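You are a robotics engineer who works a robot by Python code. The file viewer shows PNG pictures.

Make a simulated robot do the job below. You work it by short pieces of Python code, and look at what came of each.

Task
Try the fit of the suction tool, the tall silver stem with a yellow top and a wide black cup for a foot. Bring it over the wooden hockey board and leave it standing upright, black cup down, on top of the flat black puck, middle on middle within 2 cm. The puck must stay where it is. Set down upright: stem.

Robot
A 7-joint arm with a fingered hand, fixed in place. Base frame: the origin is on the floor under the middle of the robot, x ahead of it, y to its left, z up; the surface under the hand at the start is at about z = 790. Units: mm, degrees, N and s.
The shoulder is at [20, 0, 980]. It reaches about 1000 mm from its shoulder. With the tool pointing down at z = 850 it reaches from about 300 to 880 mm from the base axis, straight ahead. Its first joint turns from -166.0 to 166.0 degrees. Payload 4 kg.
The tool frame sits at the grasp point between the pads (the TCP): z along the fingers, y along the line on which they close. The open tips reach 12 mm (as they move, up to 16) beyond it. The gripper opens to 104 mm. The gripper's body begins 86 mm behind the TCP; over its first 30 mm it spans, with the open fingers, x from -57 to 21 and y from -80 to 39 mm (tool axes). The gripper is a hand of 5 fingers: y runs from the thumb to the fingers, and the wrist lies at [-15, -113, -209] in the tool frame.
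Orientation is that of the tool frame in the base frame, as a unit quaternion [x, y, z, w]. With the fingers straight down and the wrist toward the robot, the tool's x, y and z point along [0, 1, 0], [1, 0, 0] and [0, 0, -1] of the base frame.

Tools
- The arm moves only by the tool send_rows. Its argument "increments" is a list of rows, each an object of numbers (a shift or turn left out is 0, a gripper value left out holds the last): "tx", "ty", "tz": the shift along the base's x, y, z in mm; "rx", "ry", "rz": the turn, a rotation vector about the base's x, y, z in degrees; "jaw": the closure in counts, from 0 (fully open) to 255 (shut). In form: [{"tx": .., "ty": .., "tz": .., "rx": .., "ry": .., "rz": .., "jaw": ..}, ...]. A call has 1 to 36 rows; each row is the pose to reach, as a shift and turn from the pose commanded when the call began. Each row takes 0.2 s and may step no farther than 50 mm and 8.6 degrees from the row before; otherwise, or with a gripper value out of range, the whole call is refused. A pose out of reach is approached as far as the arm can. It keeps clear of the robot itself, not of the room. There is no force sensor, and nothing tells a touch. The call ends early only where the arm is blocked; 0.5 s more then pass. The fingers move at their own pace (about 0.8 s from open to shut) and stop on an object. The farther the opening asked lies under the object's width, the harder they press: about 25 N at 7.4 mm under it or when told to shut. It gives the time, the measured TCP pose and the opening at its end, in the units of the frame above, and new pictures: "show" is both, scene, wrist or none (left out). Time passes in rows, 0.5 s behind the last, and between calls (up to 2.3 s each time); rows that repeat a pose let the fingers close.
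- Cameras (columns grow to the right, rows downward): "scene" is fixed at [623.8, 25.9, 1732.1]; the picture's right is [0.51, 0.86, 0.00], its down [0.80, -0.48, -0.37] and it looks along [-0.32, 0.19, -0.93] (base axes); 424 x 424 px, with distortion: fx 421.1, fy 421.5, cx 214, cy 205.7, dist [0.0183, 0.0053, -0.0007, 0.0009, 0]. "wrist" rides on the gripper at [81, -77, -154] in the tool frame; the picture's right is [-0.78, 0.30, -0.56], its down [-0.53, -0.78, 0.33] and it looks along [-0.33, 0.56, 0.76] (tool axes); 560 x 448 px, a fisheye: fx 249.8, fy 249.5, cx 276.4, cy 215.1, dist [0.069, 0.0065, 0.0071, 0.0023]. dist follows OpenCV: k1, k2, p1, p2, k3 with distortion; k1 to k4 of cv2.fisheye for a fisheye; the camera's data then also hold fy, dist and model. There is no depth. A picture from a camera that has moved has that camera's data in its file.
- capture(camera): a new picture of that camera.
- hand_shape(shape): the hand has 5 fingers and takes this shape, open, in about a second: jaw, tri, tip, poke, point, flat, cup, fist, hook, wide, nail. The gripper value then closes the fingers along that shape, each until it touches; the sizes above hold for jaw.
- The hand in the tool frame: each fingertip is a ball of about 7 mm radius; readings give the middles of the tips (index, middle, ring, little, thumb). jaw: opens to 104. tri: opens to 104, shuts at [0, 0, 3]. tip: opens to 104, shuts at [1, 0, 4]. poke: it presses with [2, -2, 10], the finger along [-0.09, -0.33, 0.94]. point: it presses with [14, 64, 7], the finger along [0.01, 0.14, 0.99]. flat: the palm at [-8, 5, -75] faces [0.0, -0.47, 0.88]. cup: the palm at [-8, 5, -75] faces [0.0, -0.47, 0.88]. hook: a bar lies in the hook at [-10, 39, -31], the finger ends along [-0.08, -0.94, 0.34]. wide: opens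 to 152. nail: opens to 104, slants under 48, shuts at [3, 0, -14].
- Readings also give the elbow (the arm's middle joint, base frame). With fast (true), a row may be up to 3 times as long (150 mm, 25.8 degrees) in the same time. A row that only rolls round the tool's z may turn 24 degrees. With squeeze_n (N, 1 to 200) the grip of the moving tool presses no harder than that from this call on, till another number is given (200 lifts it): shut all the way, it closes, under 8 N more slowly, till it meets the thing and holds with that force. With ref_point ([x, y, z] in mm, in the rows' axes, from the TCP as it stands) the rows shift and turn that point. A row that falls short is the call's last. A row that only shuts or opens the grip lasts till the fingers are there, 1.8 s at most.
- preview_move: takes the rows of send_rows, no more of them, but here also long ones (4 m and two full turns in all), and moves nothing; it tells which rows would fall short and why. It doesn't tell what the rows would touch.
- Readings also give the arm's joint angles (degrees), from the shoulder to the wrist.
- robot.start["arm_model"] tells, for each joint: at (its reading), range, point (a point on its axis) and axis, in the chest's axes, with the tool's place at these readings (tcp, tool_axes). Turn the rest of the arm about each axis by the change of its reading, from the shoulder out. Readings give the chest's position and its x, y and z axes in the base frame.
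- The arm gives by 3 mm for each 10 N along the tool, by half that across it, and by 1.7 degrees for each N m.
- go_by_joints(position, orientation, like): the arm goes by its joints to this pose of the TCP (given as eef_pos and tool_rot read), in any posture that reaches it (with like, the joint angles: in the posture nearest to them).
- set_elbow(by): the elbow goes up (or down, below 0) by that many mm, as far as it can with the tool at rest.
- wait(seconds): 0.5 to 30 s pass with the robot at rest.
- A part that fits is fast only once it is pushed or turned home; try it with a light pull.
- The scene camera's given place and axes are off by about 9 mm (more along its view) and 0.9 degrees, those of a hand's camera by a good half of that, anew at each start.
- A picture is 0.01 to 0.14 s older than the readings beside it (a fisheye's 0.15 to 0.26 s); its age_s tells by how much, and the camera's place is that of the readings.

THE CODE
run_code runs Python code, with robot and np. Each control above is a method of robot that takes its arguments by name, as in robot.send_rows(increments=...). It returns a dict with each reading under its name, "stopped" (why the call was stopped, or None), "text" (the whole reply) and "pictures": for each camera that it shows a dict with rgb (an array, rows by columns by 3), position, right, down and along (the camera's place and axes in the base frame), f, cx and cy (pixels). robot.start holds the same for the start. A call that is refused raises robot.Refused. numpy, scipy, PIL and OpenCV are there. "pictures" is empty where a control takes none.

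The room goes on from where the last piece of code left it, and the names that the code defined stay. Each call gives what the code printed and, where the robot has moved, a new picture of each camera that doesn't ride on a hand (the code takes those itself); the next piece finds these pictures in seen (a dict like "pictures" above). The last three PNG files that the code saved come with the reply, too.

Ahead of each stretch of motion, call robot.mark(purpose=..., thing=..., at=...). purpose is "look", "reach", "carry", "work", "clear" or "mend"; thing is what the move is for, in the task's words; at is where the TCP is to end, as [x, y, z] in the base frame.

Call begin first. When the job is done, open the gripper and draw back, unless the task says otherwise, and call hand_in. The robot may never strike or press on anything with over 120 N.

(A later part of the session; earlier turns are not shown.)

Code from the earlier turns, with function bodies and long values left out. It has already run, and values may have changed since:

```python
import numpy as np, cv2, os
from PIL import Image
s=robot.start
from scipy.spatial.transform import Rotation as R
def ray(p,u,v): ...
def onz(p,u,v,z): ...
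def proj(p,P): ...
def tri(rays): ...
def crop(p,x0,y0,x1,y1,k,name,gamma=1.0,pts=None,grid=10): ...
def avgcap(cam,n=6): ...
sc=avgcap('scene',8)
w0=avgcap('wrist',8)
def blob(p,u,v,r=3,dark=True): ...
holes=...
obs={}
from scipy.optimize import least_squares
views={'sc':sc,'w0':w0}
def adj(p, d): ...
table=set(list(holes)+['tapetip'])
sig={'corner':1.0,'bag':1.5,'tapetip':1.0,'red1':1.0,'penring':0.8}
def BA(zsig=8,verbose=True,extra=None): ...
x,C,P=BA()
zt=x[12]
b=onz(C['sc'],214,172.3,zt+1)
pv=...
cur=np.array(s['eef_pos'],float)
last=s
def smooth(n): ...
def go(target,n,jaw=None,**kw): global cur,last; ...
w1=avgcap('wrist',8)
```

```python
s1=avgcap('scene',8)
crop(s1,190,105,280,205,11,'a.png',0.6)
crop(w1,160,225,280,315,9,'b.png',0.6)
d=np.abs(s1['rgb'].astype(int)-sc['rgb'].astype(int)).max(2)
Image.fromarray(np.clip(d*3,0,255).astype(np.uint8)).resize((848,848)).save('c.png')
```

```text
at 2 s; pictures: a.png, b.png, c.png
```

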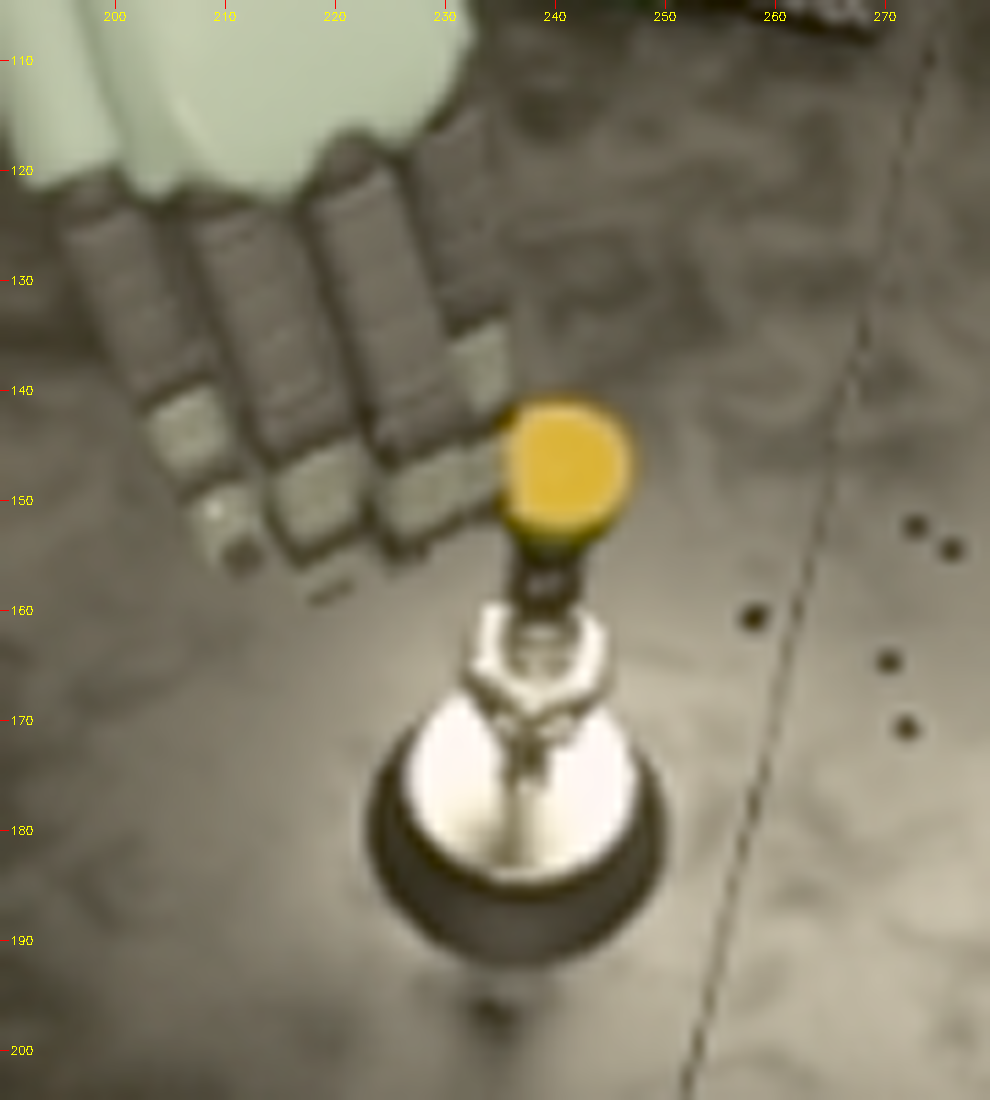

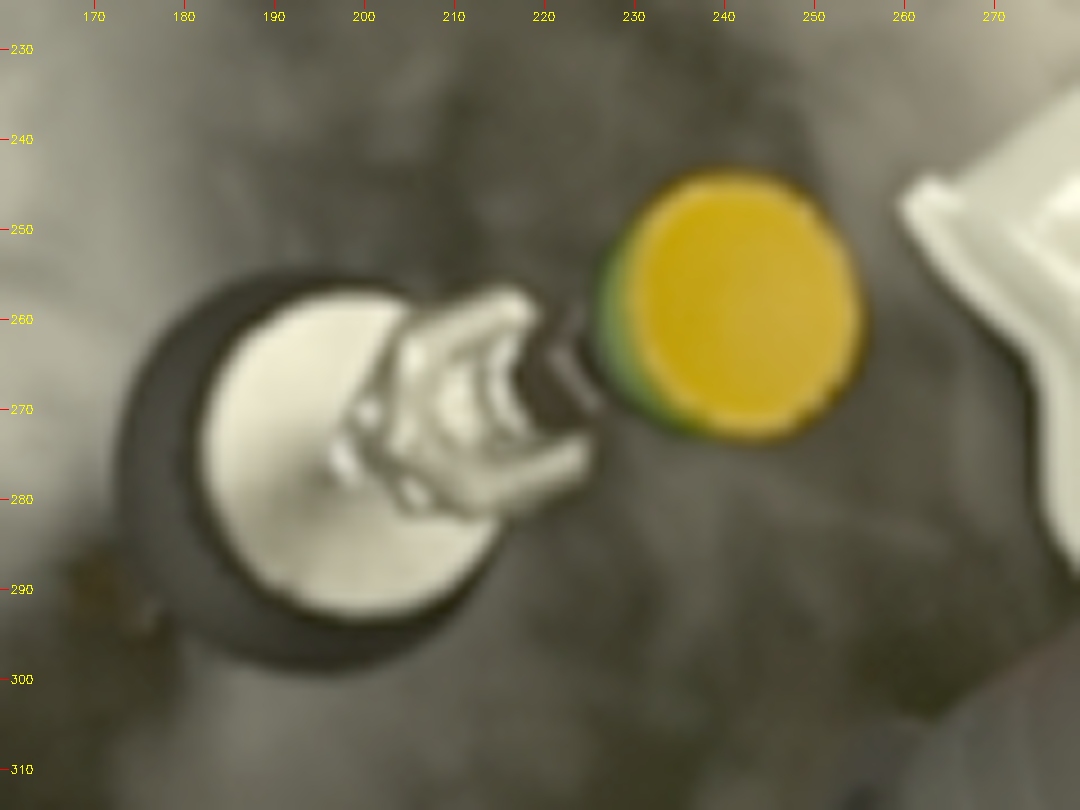

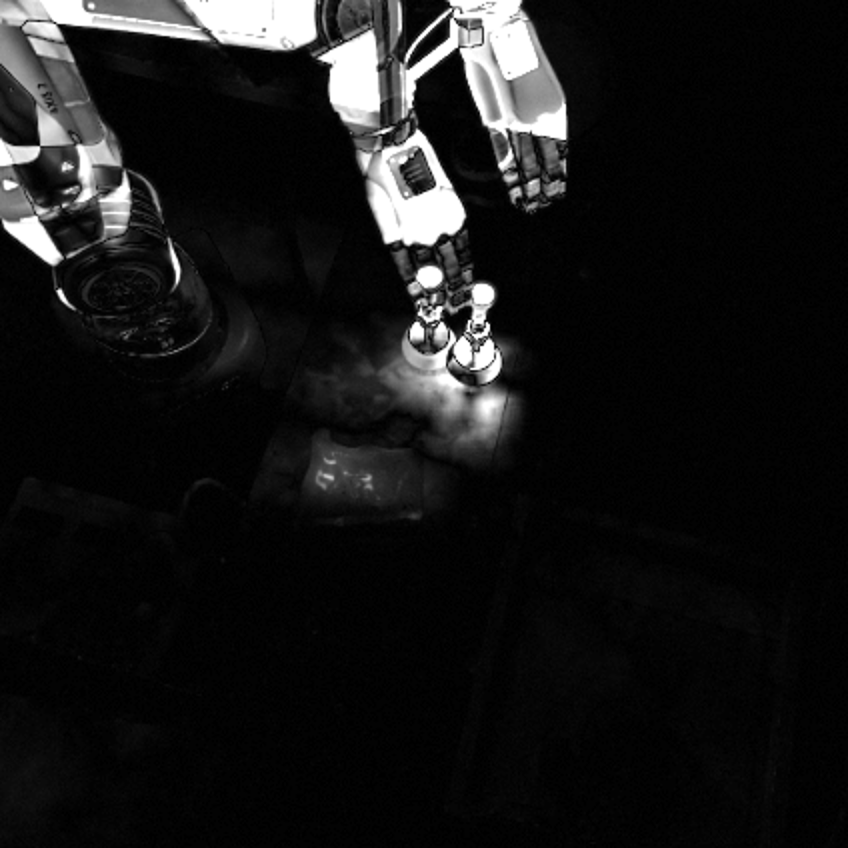

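```python
def ycent(p,u,v,r):
    a=p['rgb'].astype(float); 
    m=((a[...,0]-a[...,2])>70)&(a[...,0]>a[...,1]+12)
    mm=np.zeros_like(m); mm[int(v-r):int(v+r),int(u-r):int(u+r)]=True; m&=mm
    yy,xx=np.nonzero(m); return (xx.mean(),yy.mean()),2*np.sqrt(len(xx)/np.pi)
def addview(name,p,x,P,keys,dark=None):
    c=adj(p,x[6:12]); out=[]
    for k in keys:
        uv=proj(c,P[k])[0]
        if not(5<uv[0]<555 and 5<uv[1]<443): continue
        isdark=k.startswith('h')
        b=blob(p,*uv,r=3 if isdark else 4,dark=isdark); b=blob(p,*b,r=2 if isdark else 4,dark=isdark)
        print(k,uv.round(1),np.round(b,1)); obs[k][name]=b; out.append(b)
    return out
pts=addview('w1',w1,x,P,list(holes)+['dot','scr1','scr2'])
crop(w1,90,40,370,250,4,'a.png',0.6,pts=pts)
print(ycent(w1,242,258,20),ycent(s1,241,147,10),ycent(sc,214,138,10))
crop(w1,280,90,360,180,12,'b.png',0.8)
```

```text
h1 [111.9 216.2] [111.6 216.4]
h2 [113.4 209.7] [113.3 210. ]
h3 [136.2 210.5] [135.8 211.6]
h4 [145.1 204.6] [144.8 205.3]
h5 [149.1 181.2] [148.9 181.4]
h6 [121.5 139. ] [121.  139.4]
h7 [118.3 115.1] [117.9 115.6]
h8 [171.7 156.7] [171.3 156.8]
h9 [156.3  96.4] [155.7  96.6]
h10 [215.6 137.5] [215.3 137.5]
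h11 [203.3  98.9] [203.   99.2]
dot [303.6 120.4] [303.3 120.2]
scr1 [155.7  63. ] [155.5  63.1]
scr2 [194.9  67. ] [194.5  67.1]
((np.float64(242.09106529209623), np.float64(258.28350515463916)), np.float64(27.221781995965376)) ((np.float64(240.96694214876032), np.float64(146.9504132231405)), np.float64(12.412170838050638)) ((np.float64(214.23333333333332), np.float64(138.025)), np.float64(12.360774464742066))
at 2 s; pictures: a.png, b.png
```

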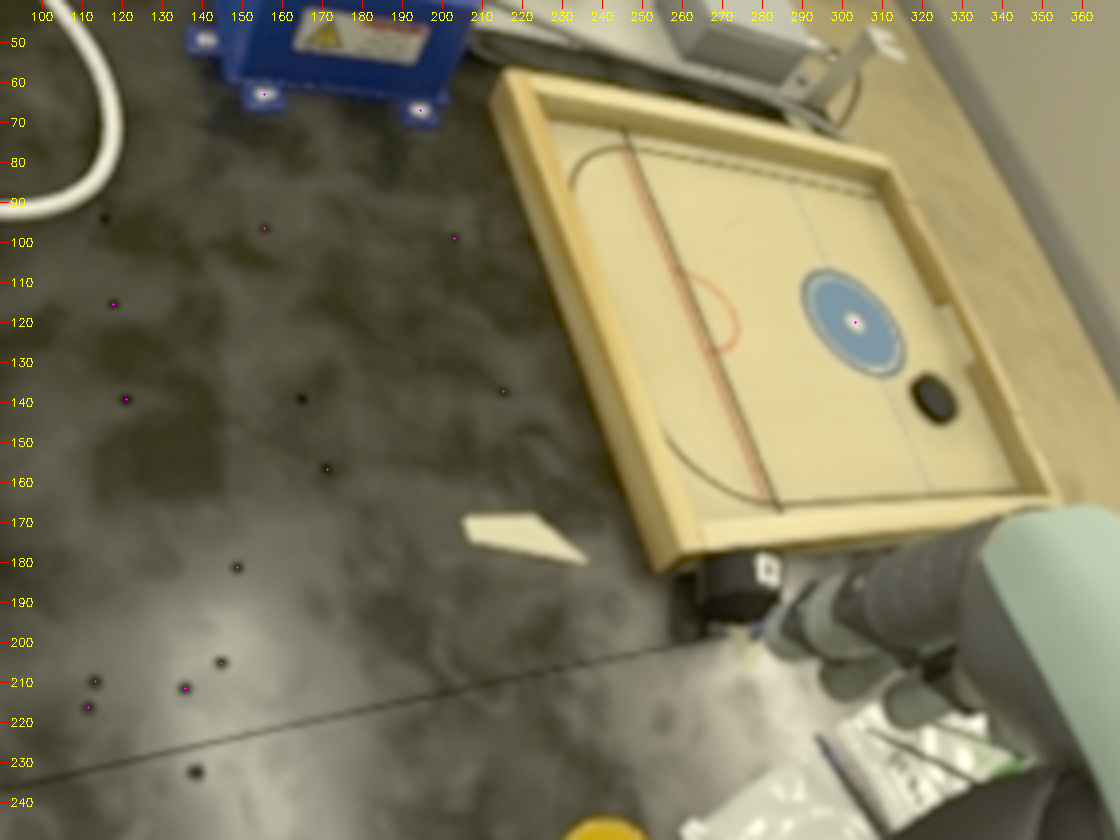

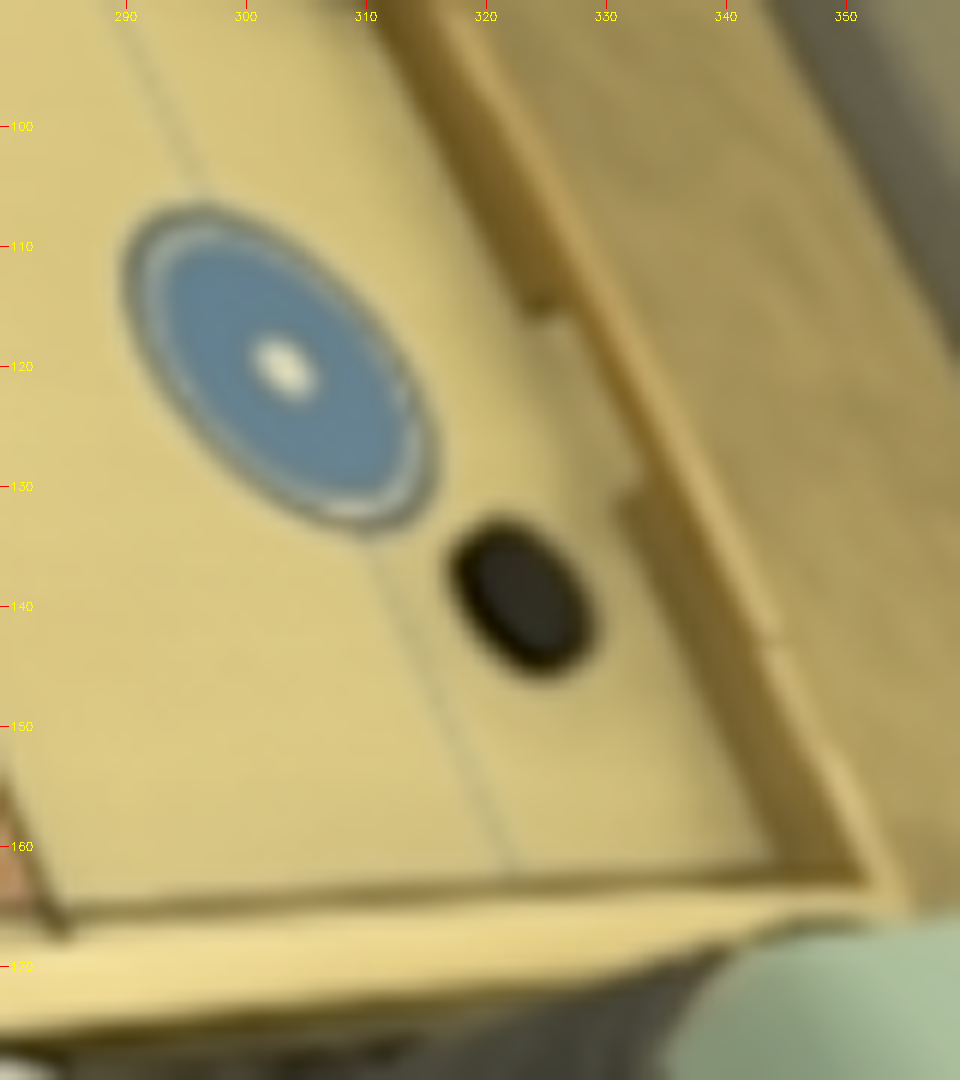

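```python
obs['h12']={'sc':blob(sc,258,160.6,2),'w1':blob(w1,138.4,232.5,2)}
obs['h13']={'sc':blob(sc,313.8,202,2),'w1':blob(w1,165,139,2)}
obs['h14']={'sc':blob(sc,361.6,184.8,2),'w1':blob(w1,115.8,94,2)}
table|={'h12','h13','h14'}
obs['tapetip']['w1']=(237,180.3); obs['corner']['w1']=(216,56.5)
obs['top']={'sc':(240.7,146.95),'w1':(242.2,258.3)}
obs['disc']={'sc':(237.0,175.0),'w1':(198.8,275.0)}; sig['disc']=0.8
obs['cup']={'sc':(236.6,180.2),'w1':(194,277)}; sig['cup']=1.0
obs['puck']={'sc':(278.4,382.0),'w1':(323.1,139.3)}
x,C,P=BA()
```

```text
scene [ 0.62 -1.66 -1.36  0.37  0.01 -0.74] wrist [ 0.73 -0.17 -0.12 -0.18  0.31  0.37] zt 783.7 +- 4.7 cost 179.7
h1 [239.7 431.7 783.7] [3.8 3.6 4.7] {'sc': [0.4, -0.1], 'w0': [0.1, -0.1], 'w1': [0.0, 0.3]}
h2 [249.2 435.4 783.7] [3.8 3.7 4.7] {'sc': [0.3, 0.0], 'w0': [0.1, -0.1], 'w1': [-0.0, 0.2]}
h3 [266.4 406.8 783.7] [3.8 3.6 4.7] {'sc': [0.2, 0.0], 'w0': [-0.1, 0.4], 'w1': [0.1, -0.2]}
h4 [282.5 401.  783.7] [3.8 3.6 4.7] {'sc': [0.2, -0.1], 'w0': [0.0, 0.1], 'w1': [0.1, -0.0]}
h5 [319.8 417.6 783.6] [3.9 3.7 4.7] {'sc': [0.2, -0.3], 'w0': [0.2, -0.2], 'w1': [0.0, 0.2]}
h6 [355.8 499.  783.7] [4.1 3.9 4.7] {'sc': [0.0, 0.0], 'w0': [-0.0, 0.0], 'w1': [-0.0, -0.0]}
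h7 [391.7 535.  783.6] [4.3 4.1 4.7] {'sc': [-0.1, 0.0], 'w0': [0.1, 0.0], 'w1': [-0.1, -0.1]}
h8 [382.3 413.1 783.9] [4.1 3.7 4.7] {'sc': [0.1, 0.2], 'w0': [-0.3, 0.1], 'w1': [0.1, 0.1]}
h9 [477.5 513.6 783.6] [4.7 4.1 4.7] {'sc': [-0.1, -0.1], 'w0': [-0.1, -0.1], 'w1': [0.1, -0.0]}
h10 [477.5 371.  783.7] [4.4 3.9 4.7] {'sc': [0.3, -0.0], 'w0': [-0.1, 0.1], 'w1': [0.1, 0.2]}
h11 [548.4 442.  783.6] [4.9 4.1 4.7] {'sc': [-0.1, -0.1], 'w0': [0.1, 0.0], 'w1': [0.0, -0.2]}
dot [716.6 215.2 788. ] [5.8 4.6 5.4] {'sc': [0.3, -0.0], 'w0': [0.0, 0.1], 'w1': [0.1, 0.2]}
scr1 [551.2 571.9 788.7] [5.1 4.5 4.9] {'sc': [-0.3, 0.2], 'w0': [-0.0, -0.2], 'w1': [-0.2, -0.1]}
scr2 [613.7 508.2 789.9] [5.3 4.4 5. ] {'sc': [-0.2, 0.1], 'w0': [-0.1, -0.2], 'w1': [-0.0, -0.0]}
tapetip [420.8 292.6 783.7] [4.4 4.  4.7] {'sc': [0.2, -0.0], 'w0': [0.5, 0.4], 'w1': [-0.3, -0.2]}
corner [666.6 488.5 812.5] [5.9 4.7 5.4] {'sc': [-0.4, 0.2], 'w0': [-0.4, -0.1], 'w1': [0.1, -0.3]}
penring [ 42.4 425.2 789.2] [4.3 3.8 6.3] {'sc': [0.3, 0.1], 'w0': [0.1, 0.2]}
bag [ 49.  368.8 786.4] [4.7 4.3 8.1] {'sc': [0.0, 0.0], 'w0': [0.0, 0.0]}
red1 [591.3 290.6 790.5] [5.3 4.5 6. ] {'sc': [-0.3, 0.0], 'w0': [-0.1, -0.3]}
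h12 [240.8 386.3 783.7] [3.8 3.6 4.7] {'sc': [0.2, -0.0], 'w1': [0.1, 0.1]}
h13 [405.7 441.8 783.7] [4.2 3.8 4.7] {'sc': [0.1, -0.0], 'w1': [0.0, 0.0]}
h14 [427.4 570.2 783.7] [4.6 4.4 4.7] {'sc': [-0.2, 0.1], 'w1': [-0.1, -0.1]}
top [229.  276.2 930.1] [3.5 3.3 3.9] {'sc': [-20.8, -0.1], 'w1': [-0.2, -0.4]}
disc [229.9 280.4 790.2] [3.9 3.8 5.5] {'sc': [-16.5, -0.1], 'w1': [-0.5, -1.0]}
cup [231.  280.6 762.2] [4.2 4.  6.4] {'sc': [-16.1, -0.2], 'w1': [-0.6, -1.3]}
puck [699.1 141.9 793.3] [5.6 4.7 5.4] {'sc': [0.3, -0.0], 'w1': [0.2, 0.4]}
at 2 s; pictures: none, as the robot has not moved
```

```python
for i in range(3):
    a=robot.capture(camera='wrist'); b=robot.capture(camera='scene')
    pa=a['pictures']['wrist']; pb=b['pictures']['scene']
    print(a['text'][:200],a['taken'],pa['age_s'],ycent(pa,220,250,60),ycent(pb,241,147,20))
w2=avgcap('wrist',8)
Image.fromarray(w2['rgb']).resize((1120,896),Image.LANCZOS).save('a.png')
```

```text
taken  0.201 ((np.float64(242.0311958405546), np.float64(258.3067590987868)), np.float64(27.104597715372734)) ((np.float64(240.97540983606558), np.float64(146.9016393442623)), np.float64(12.463355264843006))
taken  0.201 ((np.float64(242.09897610921502), np.float64(258.25597269624575)), np.float64(27.315167457198672)) ((np.float64(240.96694214876032), np.float64(146.9504132231405)), np.float64(12.412170838050638))
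taken  0.201 ((np.float64(242.00522648083623), np.float64(258.31010452961675)), np.float64(27.034043328329254)) ((np.float64(240.96694214876032), np.float64(146.9504132231405)), np.float64(12.412170838050638))
at 2 s; pictures: a.png
```

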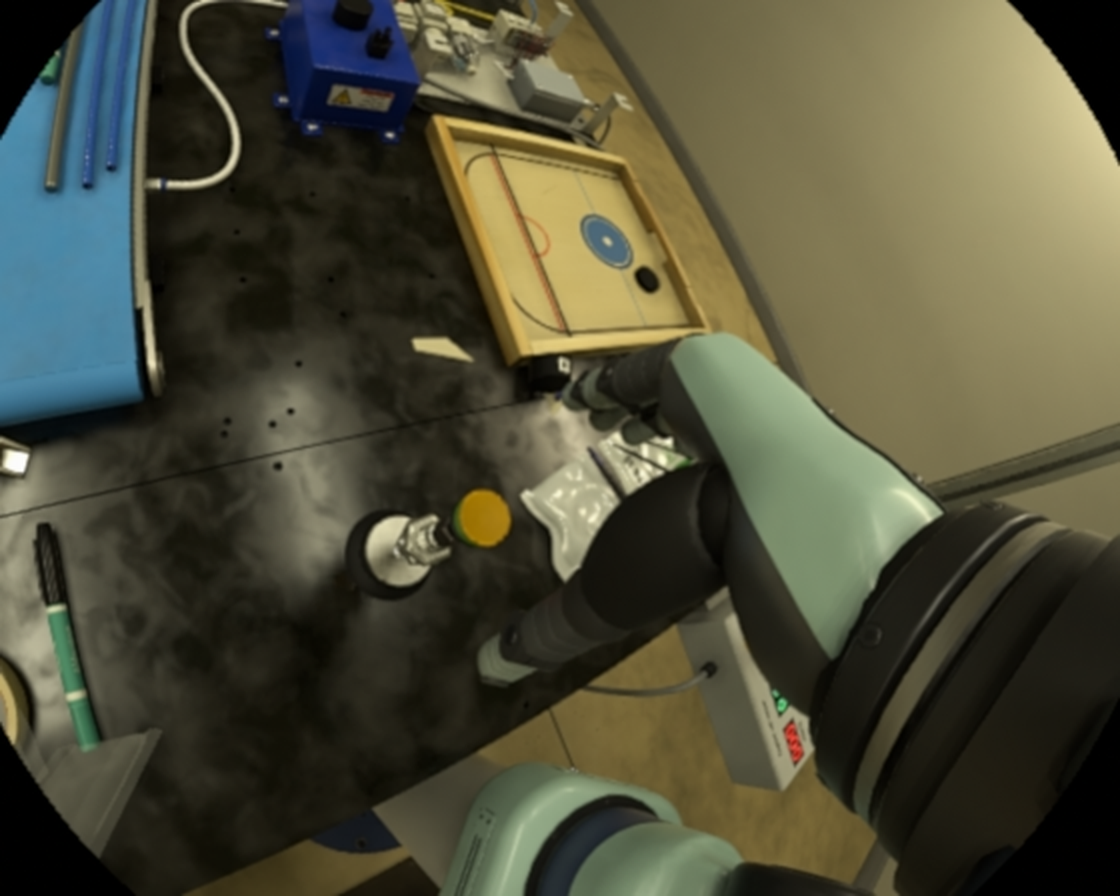

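```python
zt=x[12]
print('wrist says',onz(C['w1'],194,277,zt+2),onz(C['w1'],242.2,258.3,948))
print('scene says',onz(C['sc'],236.6,180.2,zt+2),onz(C['sc'],240.7,146.95,948), 'ages',s1['age_s'],w1['age_s'])
r=robot.wait(seconds=1.0); print(r['text'])
w2=avgcap('wrist',8); s2=avgcap('scene',8)
Image.fromarray(w2['rgb']).resize((1120,896),Image.LANCZOS).save('a.png')
print(ycent(w2,220,250,70),ycent(s2,241,147,30))
```

```text
wrist says [223.86281362 283.48221026 785.68400325] [221.19528219 282.35150591 948.        ]
scene says [260.95486646 308.8550456  785.68400325] [260.31852308 309.06738542 948.        ] ages 0.065 0.201
time: 3.0
eef_pos: [211.3, 275.8, 999.6]
tool_rot: [0.708, 0.707, 0.0, 0.0]
grip_width: 103.7
shape: jaw
fingertips: [[6.1, 57.9, 2.4], [-11.1, 59.1, 3.4], [-28.6, 59.0, -0.4], [-42.7, 56.3, -18.5], [0.8, -59.5, 2.3]]
joint angles: [-77.4, -12.1, -3.5, 124.2, -41.3, 63.2, 91.6]
elbow: [2.9, -77.8, 1350.3]
chest position: [0.7, 0.3, 981.1]
chest axes: [[1.0, 0.0, 0.0], [0.0, 1.0, 0.0], [0.0, 0.0, 1.0]]
((np.float64(223.23267326732673), np.float64(184.1039603960396)), np.float64(16.03728119216293)) ((np.float64(256.8666666666667), np.float64(152.43703703703704)), np.float64(13.110581167104948))
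at 3 s; pictures: scene, a.png
```

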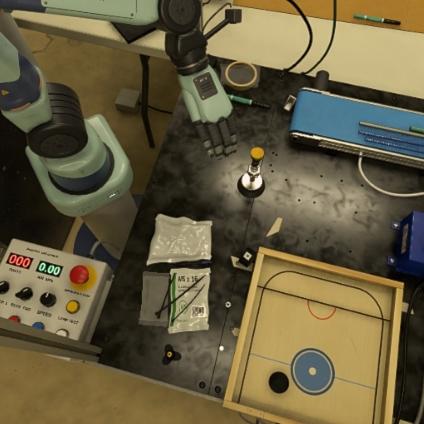

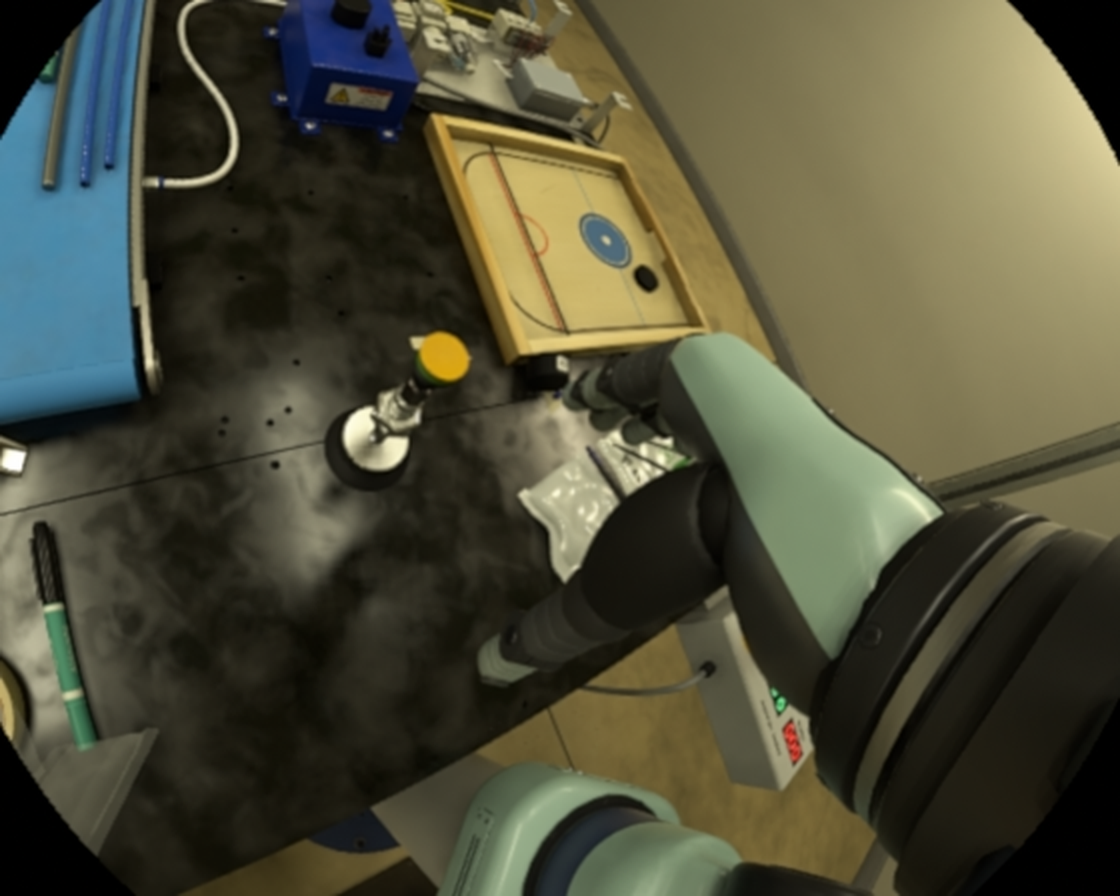

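```python
for k in ('top','disc','cup'): obs.pop(k)
views['w2']=w2
pts=addview('w2',w2,x,P,[k for k in P if k[0]=='h']+['dot','scr1','scr2'])
crop(s2,225,135,285,210,13,'a.png',0.6)
crop(w2,150,155,250,255,10,'b.png',0.6)
print(ycent(w2,222,178,20),ycent(s2,257,152,10))
```

```text
h1 [111.6 216.2] [110.4 215.8]
h2 [113.2 209.7] [111.9 209.4]
h3 [135.9 210.9] [134.7 210.9]
h4 [144.9 204.8] [143.6 204.5]
h5 [148.9 181.2] [147.7 180.6]
h6 [121.1 138.9] [120.1 138.6]
h7 [117.9 115. ] [116.8 114.8]
h8 [171.4 156.6] [170.2 156.3]
h9 [155.9  96.2] [154.9  95.9]
h10 [215.4 137.3] [214.4 136.6]
h11 [203.1  98.7] [202.1  98.5]
h12 [138.5 232.2] [137.2 232. ]
h13 [165.1 139. ] [164.2 138.3]
h14 [115.7  93.8] [114.7  93.7]
dot [303.4 120.2] [302.7 119.6]
scr1 [155.5  62.7] [154.3  62.6]
scr2 [194.6  66.7] [193.6  66.5]
((np.float64(221.6844181459566), np.float64(177.5680473372781)), np.float64(25.40733061895184)) ((np.float64(256.8666666666667), np.float64(152.43703703703704)), np.float64(13.110581167104948))
at 3 s; pictures: a.png, b.png
```

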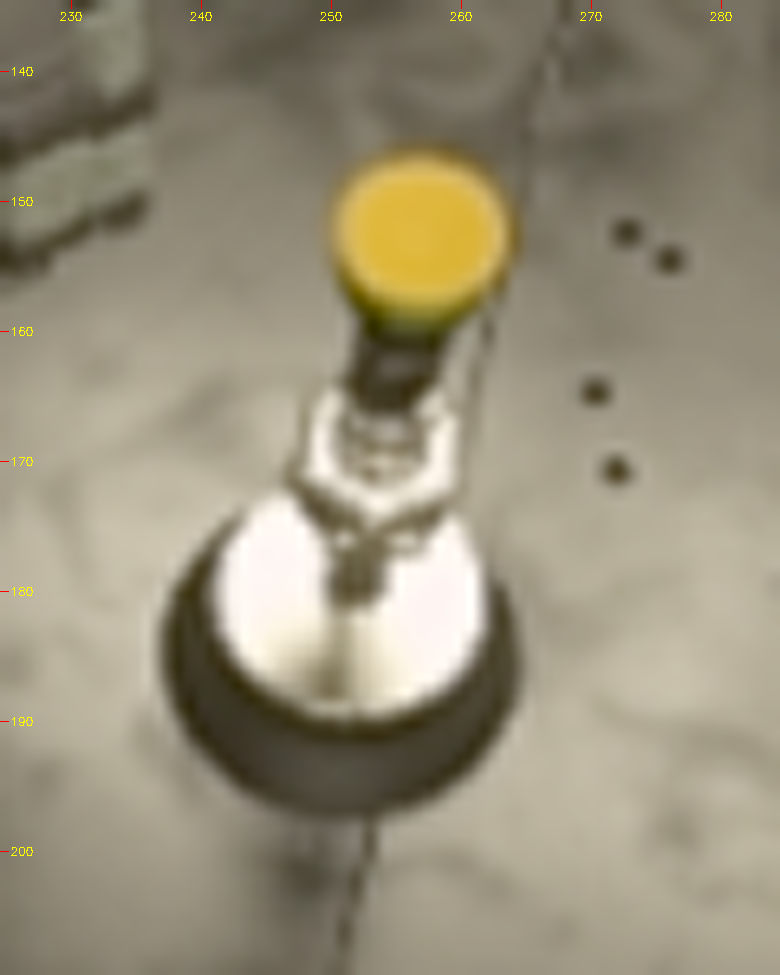

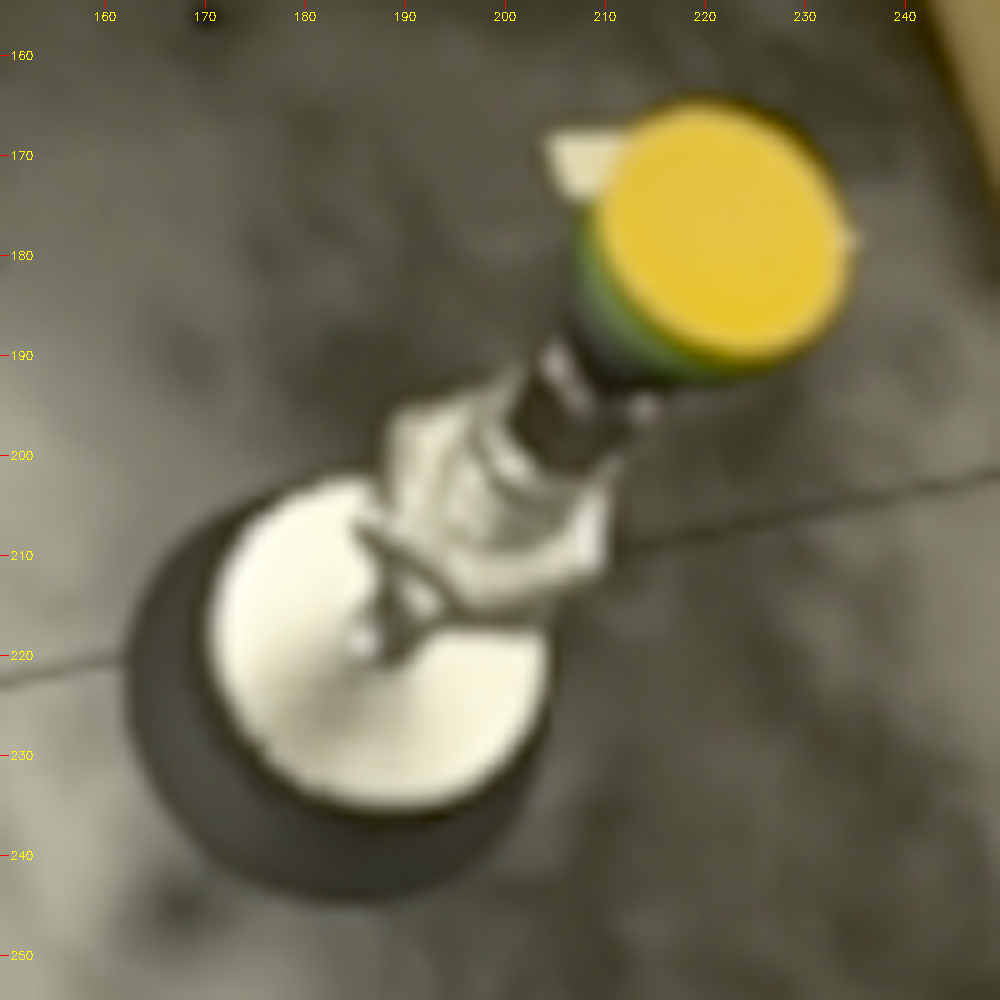

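```python
views.pop('w1')
for k in obs: obs[k].pop('w1',None)
obs['top']={'sc':(256.9,152.3),'w2':(221.9,177.5)}
obs['disc']={'sc':(251.5,180.2),'w2':(187.5,218.6)}; sig['disc']=0.6
obs['cup']={'sc':(250.7,184.8),'w2':(183.4,223.2)}; sig['cup']=1.0
obs['puck']={'sc':(278.4,382.0),'w2':blob(w2,322.4,138.7,9)}
def extra(C,P,x):
    return np.concatenate([(P['top'][:2]-P['disc'][:2])/0.7,(P['cup'][:2]-P['disc'][:2])/0.7])
x,C,P=BA(extra=extra)
for k,v,uv1,uv2 in [('top','w2',(212.5,167.5),(231.5,187.5)),('top','sc',(250.2,152.3),(263.7,152.3)),('cup','sc',(236.9,184.8),(264.6,184.8)),('disc','sc',(241,180.2),(262,180.2))]:
    print(k,v,np.linalg.norm(onz(C[v],*uv1,P[k][2])-onz(C[v],*uv2,P[k][2])))
ax=P['top']
for z in range(780,960,10): print(z,proj(C['w2'],[ax[0],ax[1],z])[0].round(1),proj(C['sc'],[ax[0],ax[1],z])[0].round(1))
```

```text
scene [ 3.16 -0.87  8.09  0.66 -0.05 -0.69] wrist [ 1.55  0.37 -1.28 -0.3   0.16  0.37] zt 785.9 +- 4.6 cost 7.7
h1 [237.  432.6 785.9] [3.7 3.6 4.6] {'sc': [0.1, -0.1], 'w0': [0.0, -0.1], 'w2': [0.0, 0.1]}
h2 [246.4 436.3 786. ] [3.7 3.6 4.6] {'sc': [0.1, -0.0], 'w0': [0.0, -0.1], 'w2': [0.0, 0.1]}
h3 [263.7 407.8 785.9] [3.7 3.5 4.6] {'sc': [-0.0, 0.0], 'w0': [-0.1, 0.4], 'w2': [0.1, -0.3]}
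h4 [279.6 402.1 785.9] [3.7 3.5 4.6] {'sc': [-0.0, -0.1], 'w0': [-0.0, 0.1], 'w2': [0.0, -0.1]}
h5 [316.9 418.6 785.8] [3.8 3.6 4.6] {'sc': [0.0, -0.2], 'w0': [0.2, -0.2], 'w2': [0.0, 0.2]}
h6 [352.7 499.5 786. ] [4.  3.8 4.6] {'sc': [-0.0, 0.0], 'w0': [0.0, -0.0], 'w2': [-0.0, 0.0]}
h7 [388.3 535.3 785.9] [4.2 4.  4.6] {'sc': [-0.0, -0.0], 'w0': [0.0, 0.0], 'w2': [-0.0, -0.1]}
h8 [378.7 414.1 786.1] [4.  3.6 4.6] {'sc': [-0.0, 0.2], 'w0': [-0.3, 0.1], 'w2': [0.1, 0.0]}
h9 [473.4 513.8 785.9] [4.5 4.  4.6] {'sc': [-0.0, -0.0], 'w0': [0.0, -0.0], 'w2': [0.0, 0.0]}
h10 [473.4 372.2 786. ] [4.3 3.7 4.6] {'sc': [0.3, 0.0], 'w0': [-0.0, 0.0], 'w2': [0.0, 0.2]}
h11 [543.6 442.8 785.8] [4.8 4.  4.7] {'sc': [-0.0, -0.1], 'w0': [0.1, 0.0], 'w2': [0.0, -0.1]}
dot [709.6 217.7 790.3] [5.7 4.4 5.2] {'sc': [0.1, -0.0], 'w0': [0.1, 0.1], 'w2': [-0.0, 0.1]}
scr1 [546.3 571.9 790.5] [4.9 4.4 4.9] {'sc': [-0.1, 0.1], 'w0': [-0.1, -0.0], 'w2': [0.1, -0.1]}
scr2 [608.2 508.3 792. ] [5.2 4.3 4.9] {'sc': [-0.1, 0.0], 'w0': [-0.1, -0.1], 'w2': [0.0, -0.0]}
tapetip [416.9 295.2 785.9] [4.4 4.  4.6] {'sc': [0.2, -0.1], 'w0': [0.2, 0.1]}
corner [660.6 488.4 815.3] [5.7 4.7 5.7] {'sc': [-0.1, 0.1], 'w0': [-0.1, -0.2]}
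penring [ 40.9 426.3 792. ] [4.1 3.8 6.3] {'sc': [-0.1, -0.0], 'w0': [-0.0, -0.0]}
bag [ 47.5 370.3 789.5] [4.6 4.2 8. ] {'sc': [-0.4, -0.2], 'w0': [-0.1, -0.2]}
red1 [585.9 292.6 792.6] [5.2 4.3 5.9] {'sc': [-0.3, 0.0], 'w0': [-0.2, -0.4]}
h12 [238.1 387.5 785.9] [3.7 3.5 4.6] {'sc': [-0.1, -0.1], 'w2': [0.0, -0.1]}
h13 [402.5 442.7 786. ] [4.1 3.7 4.6] {'sc': [0.1, 0.1], 'w2': [-0.1, 0.2]}
h14 [423.6 570.3 786. ] [4.4 4.2 4.7] {'sc': [-0.1, 0.1], 'w2': [-0.0, -0.0]}
puck [692.3 145.2 794.8] [5.6 4.5 5.2] {'sc': [0.1, -0.0], 'w2': [0.0, 0.1]}
top [285.9 334.7 946. ] [3.5 3.2 3.8] {'sc': [-0.1, 0.1], 'w2': [-0.0, -0.1]}
disc [286.2 334.8 813.2] [3.6 3.4 4.7] {'sc': [-0.0, -0.1], 'w2': [-0.0, 0.1]}
cup [286.3 334.9 789.1] [3.6 3.4 5.6] {'sc': [-0.0, -0.4], 'w2': [0.1, 0.4]}
top w2 28.460198712591755
top sc 28.490780876013236
cup sc 67.98418807139319
disc sc 50.44238048471501
780 [182.1 225.6] [250.2 185.9]
790 [183.6 223.7] [250.6 184.2]
800 [185.2 221.6] [250.9 182.4]
810 [186.9 219.5] [251.3 180.6]
820 [188.7 217.3] [251.6 178.8]
830 [190.6 215. ] [252.  176.9]
840 [192.5 212.6] [252.4 175. ]
850 [194.6 210. ] [252.8 173.1]
860 [196.8 207.4] [253.1 171.1]
870 [199.1 204.5] [253.5 169.1]
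880 [201.5 201.6] [253.9 167. ]
890 [204.1 198.4] [254.3 165. ]
900 [206.9 195.2] [254.8 162.8]
910 [209.8 191.7] [255.2 160.6]
920 [212.9 188. ] [255.6 158.4]
930 [216.1 184.1] [256.1 156.2]
940 [219.7 180. ] [256.5 153.8]
950 [223.4 175.6] [257.  151.5]
at 3 s; pictures: none, as the robot has not moved
```

```python
def ring(c,r,z,n=60):
    t=np.linspace(0,2*np.pi,n,endpoint=False); return np.stack([c[0]+r*np.cos(t),c[1]+r*np.sin(t),np.full(n,z)],1)
pts=np.concatenate([proj(C['w2'],ring(ax,r,z)) for r,z in [(14.2,946),(14.2,938),(8,910),(8,895),(25.2,813),(34,788)]])
crop(w2,180,158,242,222,16,'a.png',0.45,pts=pts)
crop(w2,180,158,242,222,16,'b.png',0.45)
```

```text
at 3 s; pictures: a.png, b.png
```

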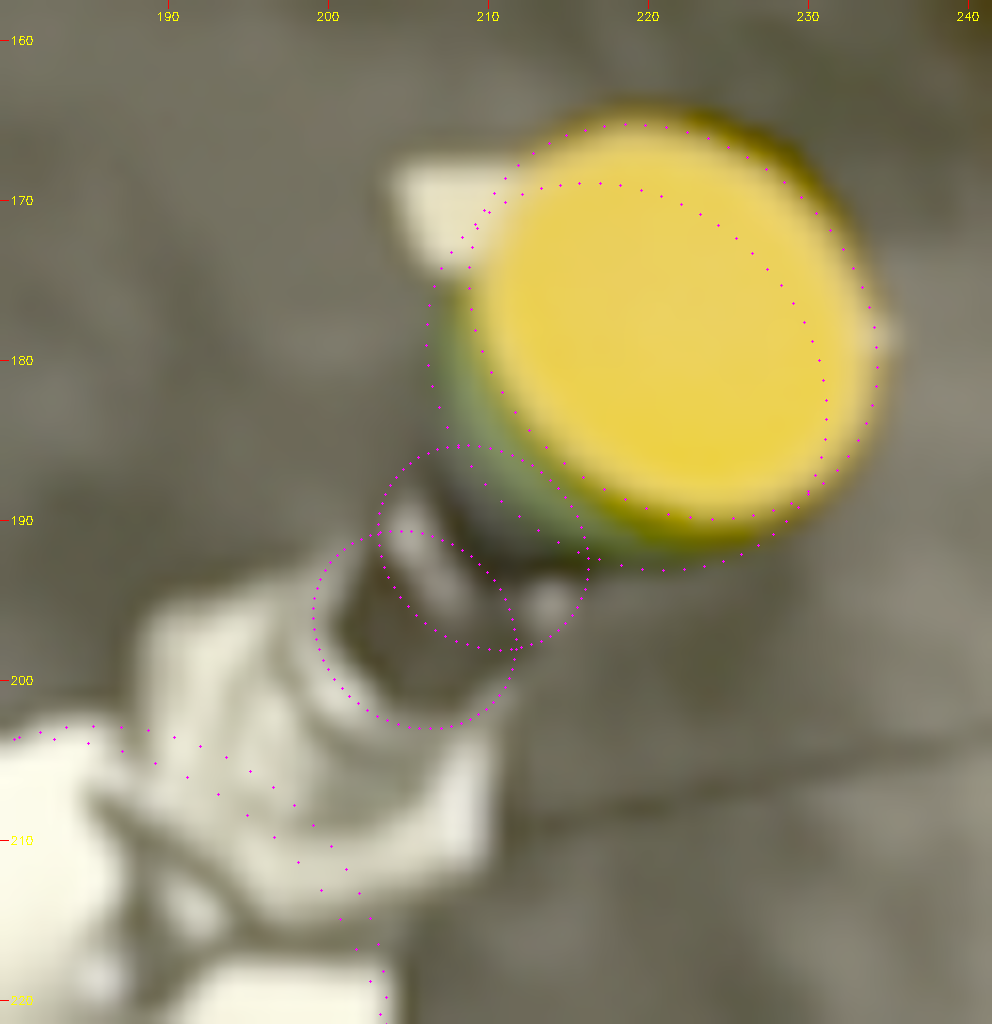

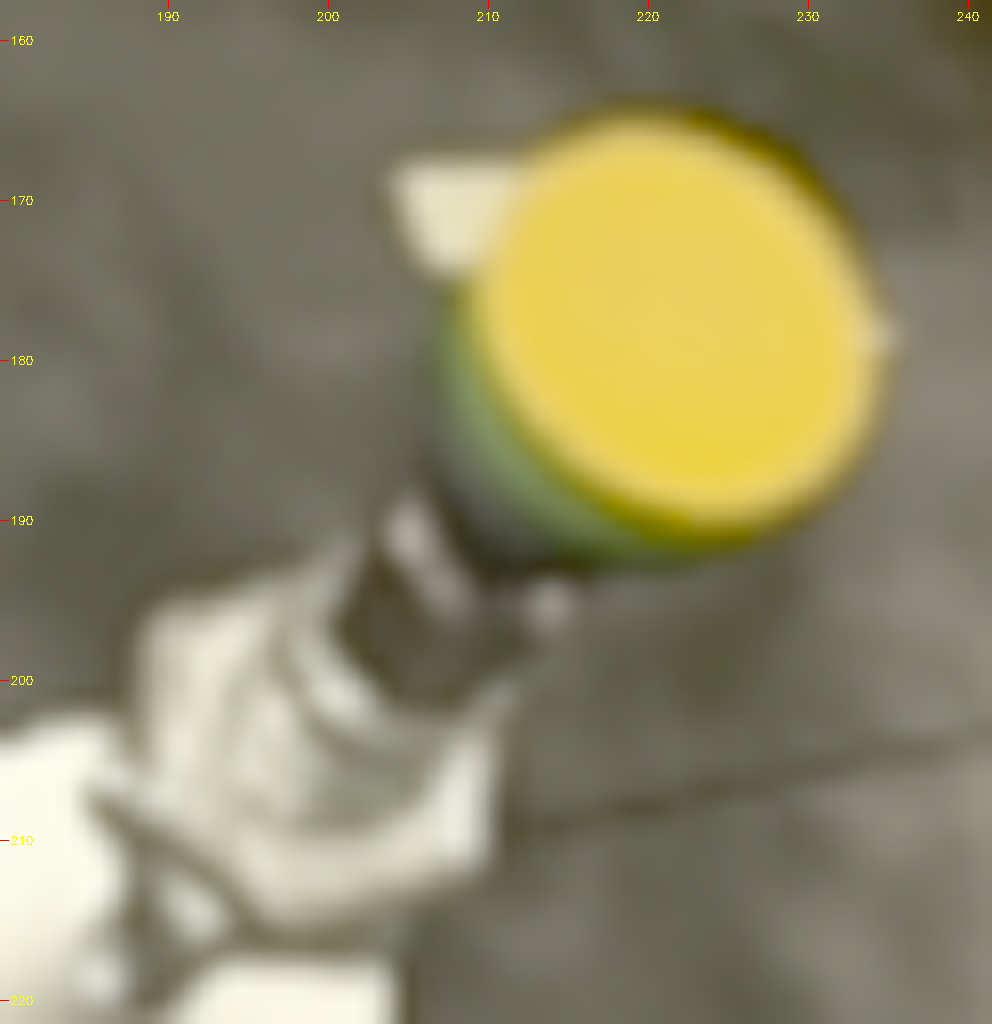

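```python
def go(target,n,jaw=None,jaw0=None,hold=0,**kw):
    global cur,last
    d=np.array(target,float)-cur
    rows=[]
    for a in list(smooth(n))+[1.0]*hold:
        r=dict(tx=float(d[0]*a),ty=float(d[1]*a),tz=float(d[2]*a))
        if jaw is not None: r['jaw']=float(jaw if jaw0 is None else jaw0+(jaw-jaw0)*a)
        rows.append(r)
    last=robot.send_rows(increments=rows,**kw)
    cur=np.array(target,float)
    print(last['stopped'],last['text']); return last
robot.mark(purpose='reach',thing='suction tool (stem)',at=[286,337,932])
go([287,337.5,972],6,jaw=90,jaw0=0,hold=1)
w3=avgcap('wrist',8); s3=avgcap('scene',4)
Image.fromarray(w3['rgb']).resize((1120,896),Image.LANCZOS).save('a.png')
```

```text
None time: 4.8
eef_pos: [286.2, 337.1, 971.6]
tool_rot: [0.708, 0.707, 0.0, 0.0]
grip_width: 67.7
shape: jaw
fingertips: [[6.1, 41.0, 3.5], [-11.7, 40.5, 4.3], [-26.6, 40.8, 0.8], [-43.2, 42.9, -12.8], [0.6, -41.1, 3.1]]
joint angles: [-72.2, 3.3, -7.8, 114.7, -42.4, 52.8, 88.1]
elbow: [28.3, 19.5, 1361.0]
joints allow a turn about the tool's z of: [150.0, -40.0]
chest position: [0.7, 0.3, 981.1]
chest axes: [[1.0, 0.0, 0.0], [0.0, 1.0, 0.0], [0.0, 0.0, 1.0]]
at 5 s; pictures: scene, a.png
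```

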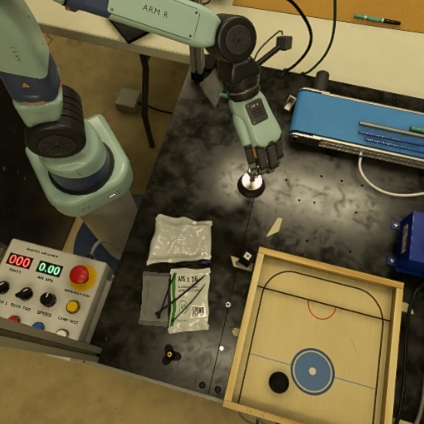

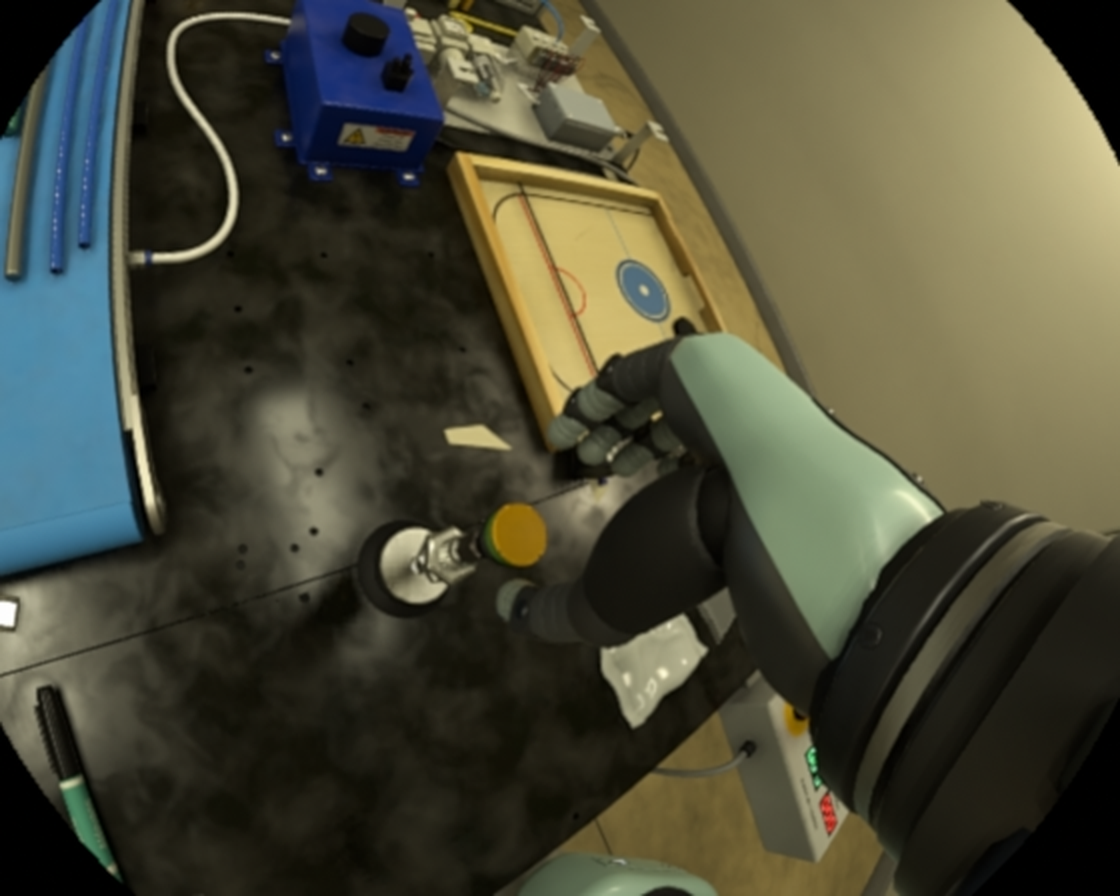

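```python
views['w3']=w3
pts=addview('w3',w3,x,P,[k for k in P if k[0]=='h']+['dot','scr1','scr2'])
print(ycent(w3,259,267,22), proj(adj(w3,x[6:12]),[P['top'],P['disc'],P['cup']]))
Rt=R.from_quat(last['tool_rot']).as_matrix(); tp=np.array(last['eef_pos'])
tips=tp+np.array(last['fingertips'])@Rt.T
c3=adj(w3,x[6:12])
def ballpts(c,X,r):
    d=X-c['position'];d/=np.linalg.norm(d);a=np.cross(d,[0,0,1]);a/=np.linalg.norm(a);b=np.cross(d,a)
    t=np.linspace(0,2*np.pi,30,endpoint=False)
    return proj(c,X+r*(np.outer(np.cos(t),a)+np.outer(np.sin(t),b)))
pp=np.concatenate([ballpts(c3,t,7) for t in tips])
crop(w3,230,180,345,330,7,'a.png',0.5,pts=pp)
crop(w3,170,240,285,320,9,'b.png',0.5)
```

```text
h1 [120.2 283.7] [119.4 281.6]
h2 [121.3 275.7] [120.8 273.8]
h3 [147.3 275. ] [146.9 273.5]
h4 [156.8 266.6] [156.4 265.3]
h5 [159.4 237.2] [159.1 235.5]
h6 [124.1 186.1] [123.8 184.4]
h7 [118.6 155.4] [118.5 154. ]
h8 [183.  204.4] [182.9 202.5]
h9 [161.6 128.7] [161.4 127.2]
h10 [230.7 175.8] [230.6 174.2]
h11 [214.8 128.5] [214.9 127.2]
h12 [152.1 300. ] [151.9 298.5]
h13 [174.7 182.4] [174.5 180.6]
h14 [115.  128.2] [114.8 126.5]
dot [321.5 145.9] [321.6 144.7]
scr1 [159.4  86.6] [159.8  85.2]
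scr2 [203.9  89.5] [203.8  88. ]
((np.float64(259.19383259911893), np.float64(266.6798825256975)), np.float64(29.44615645486938)) [[259.75021159 268.29032889]
 [208.40786386 283.81856826]
 [202.74441294 285.38534336]]
at 5 s; pictures: a.png, b.png
```

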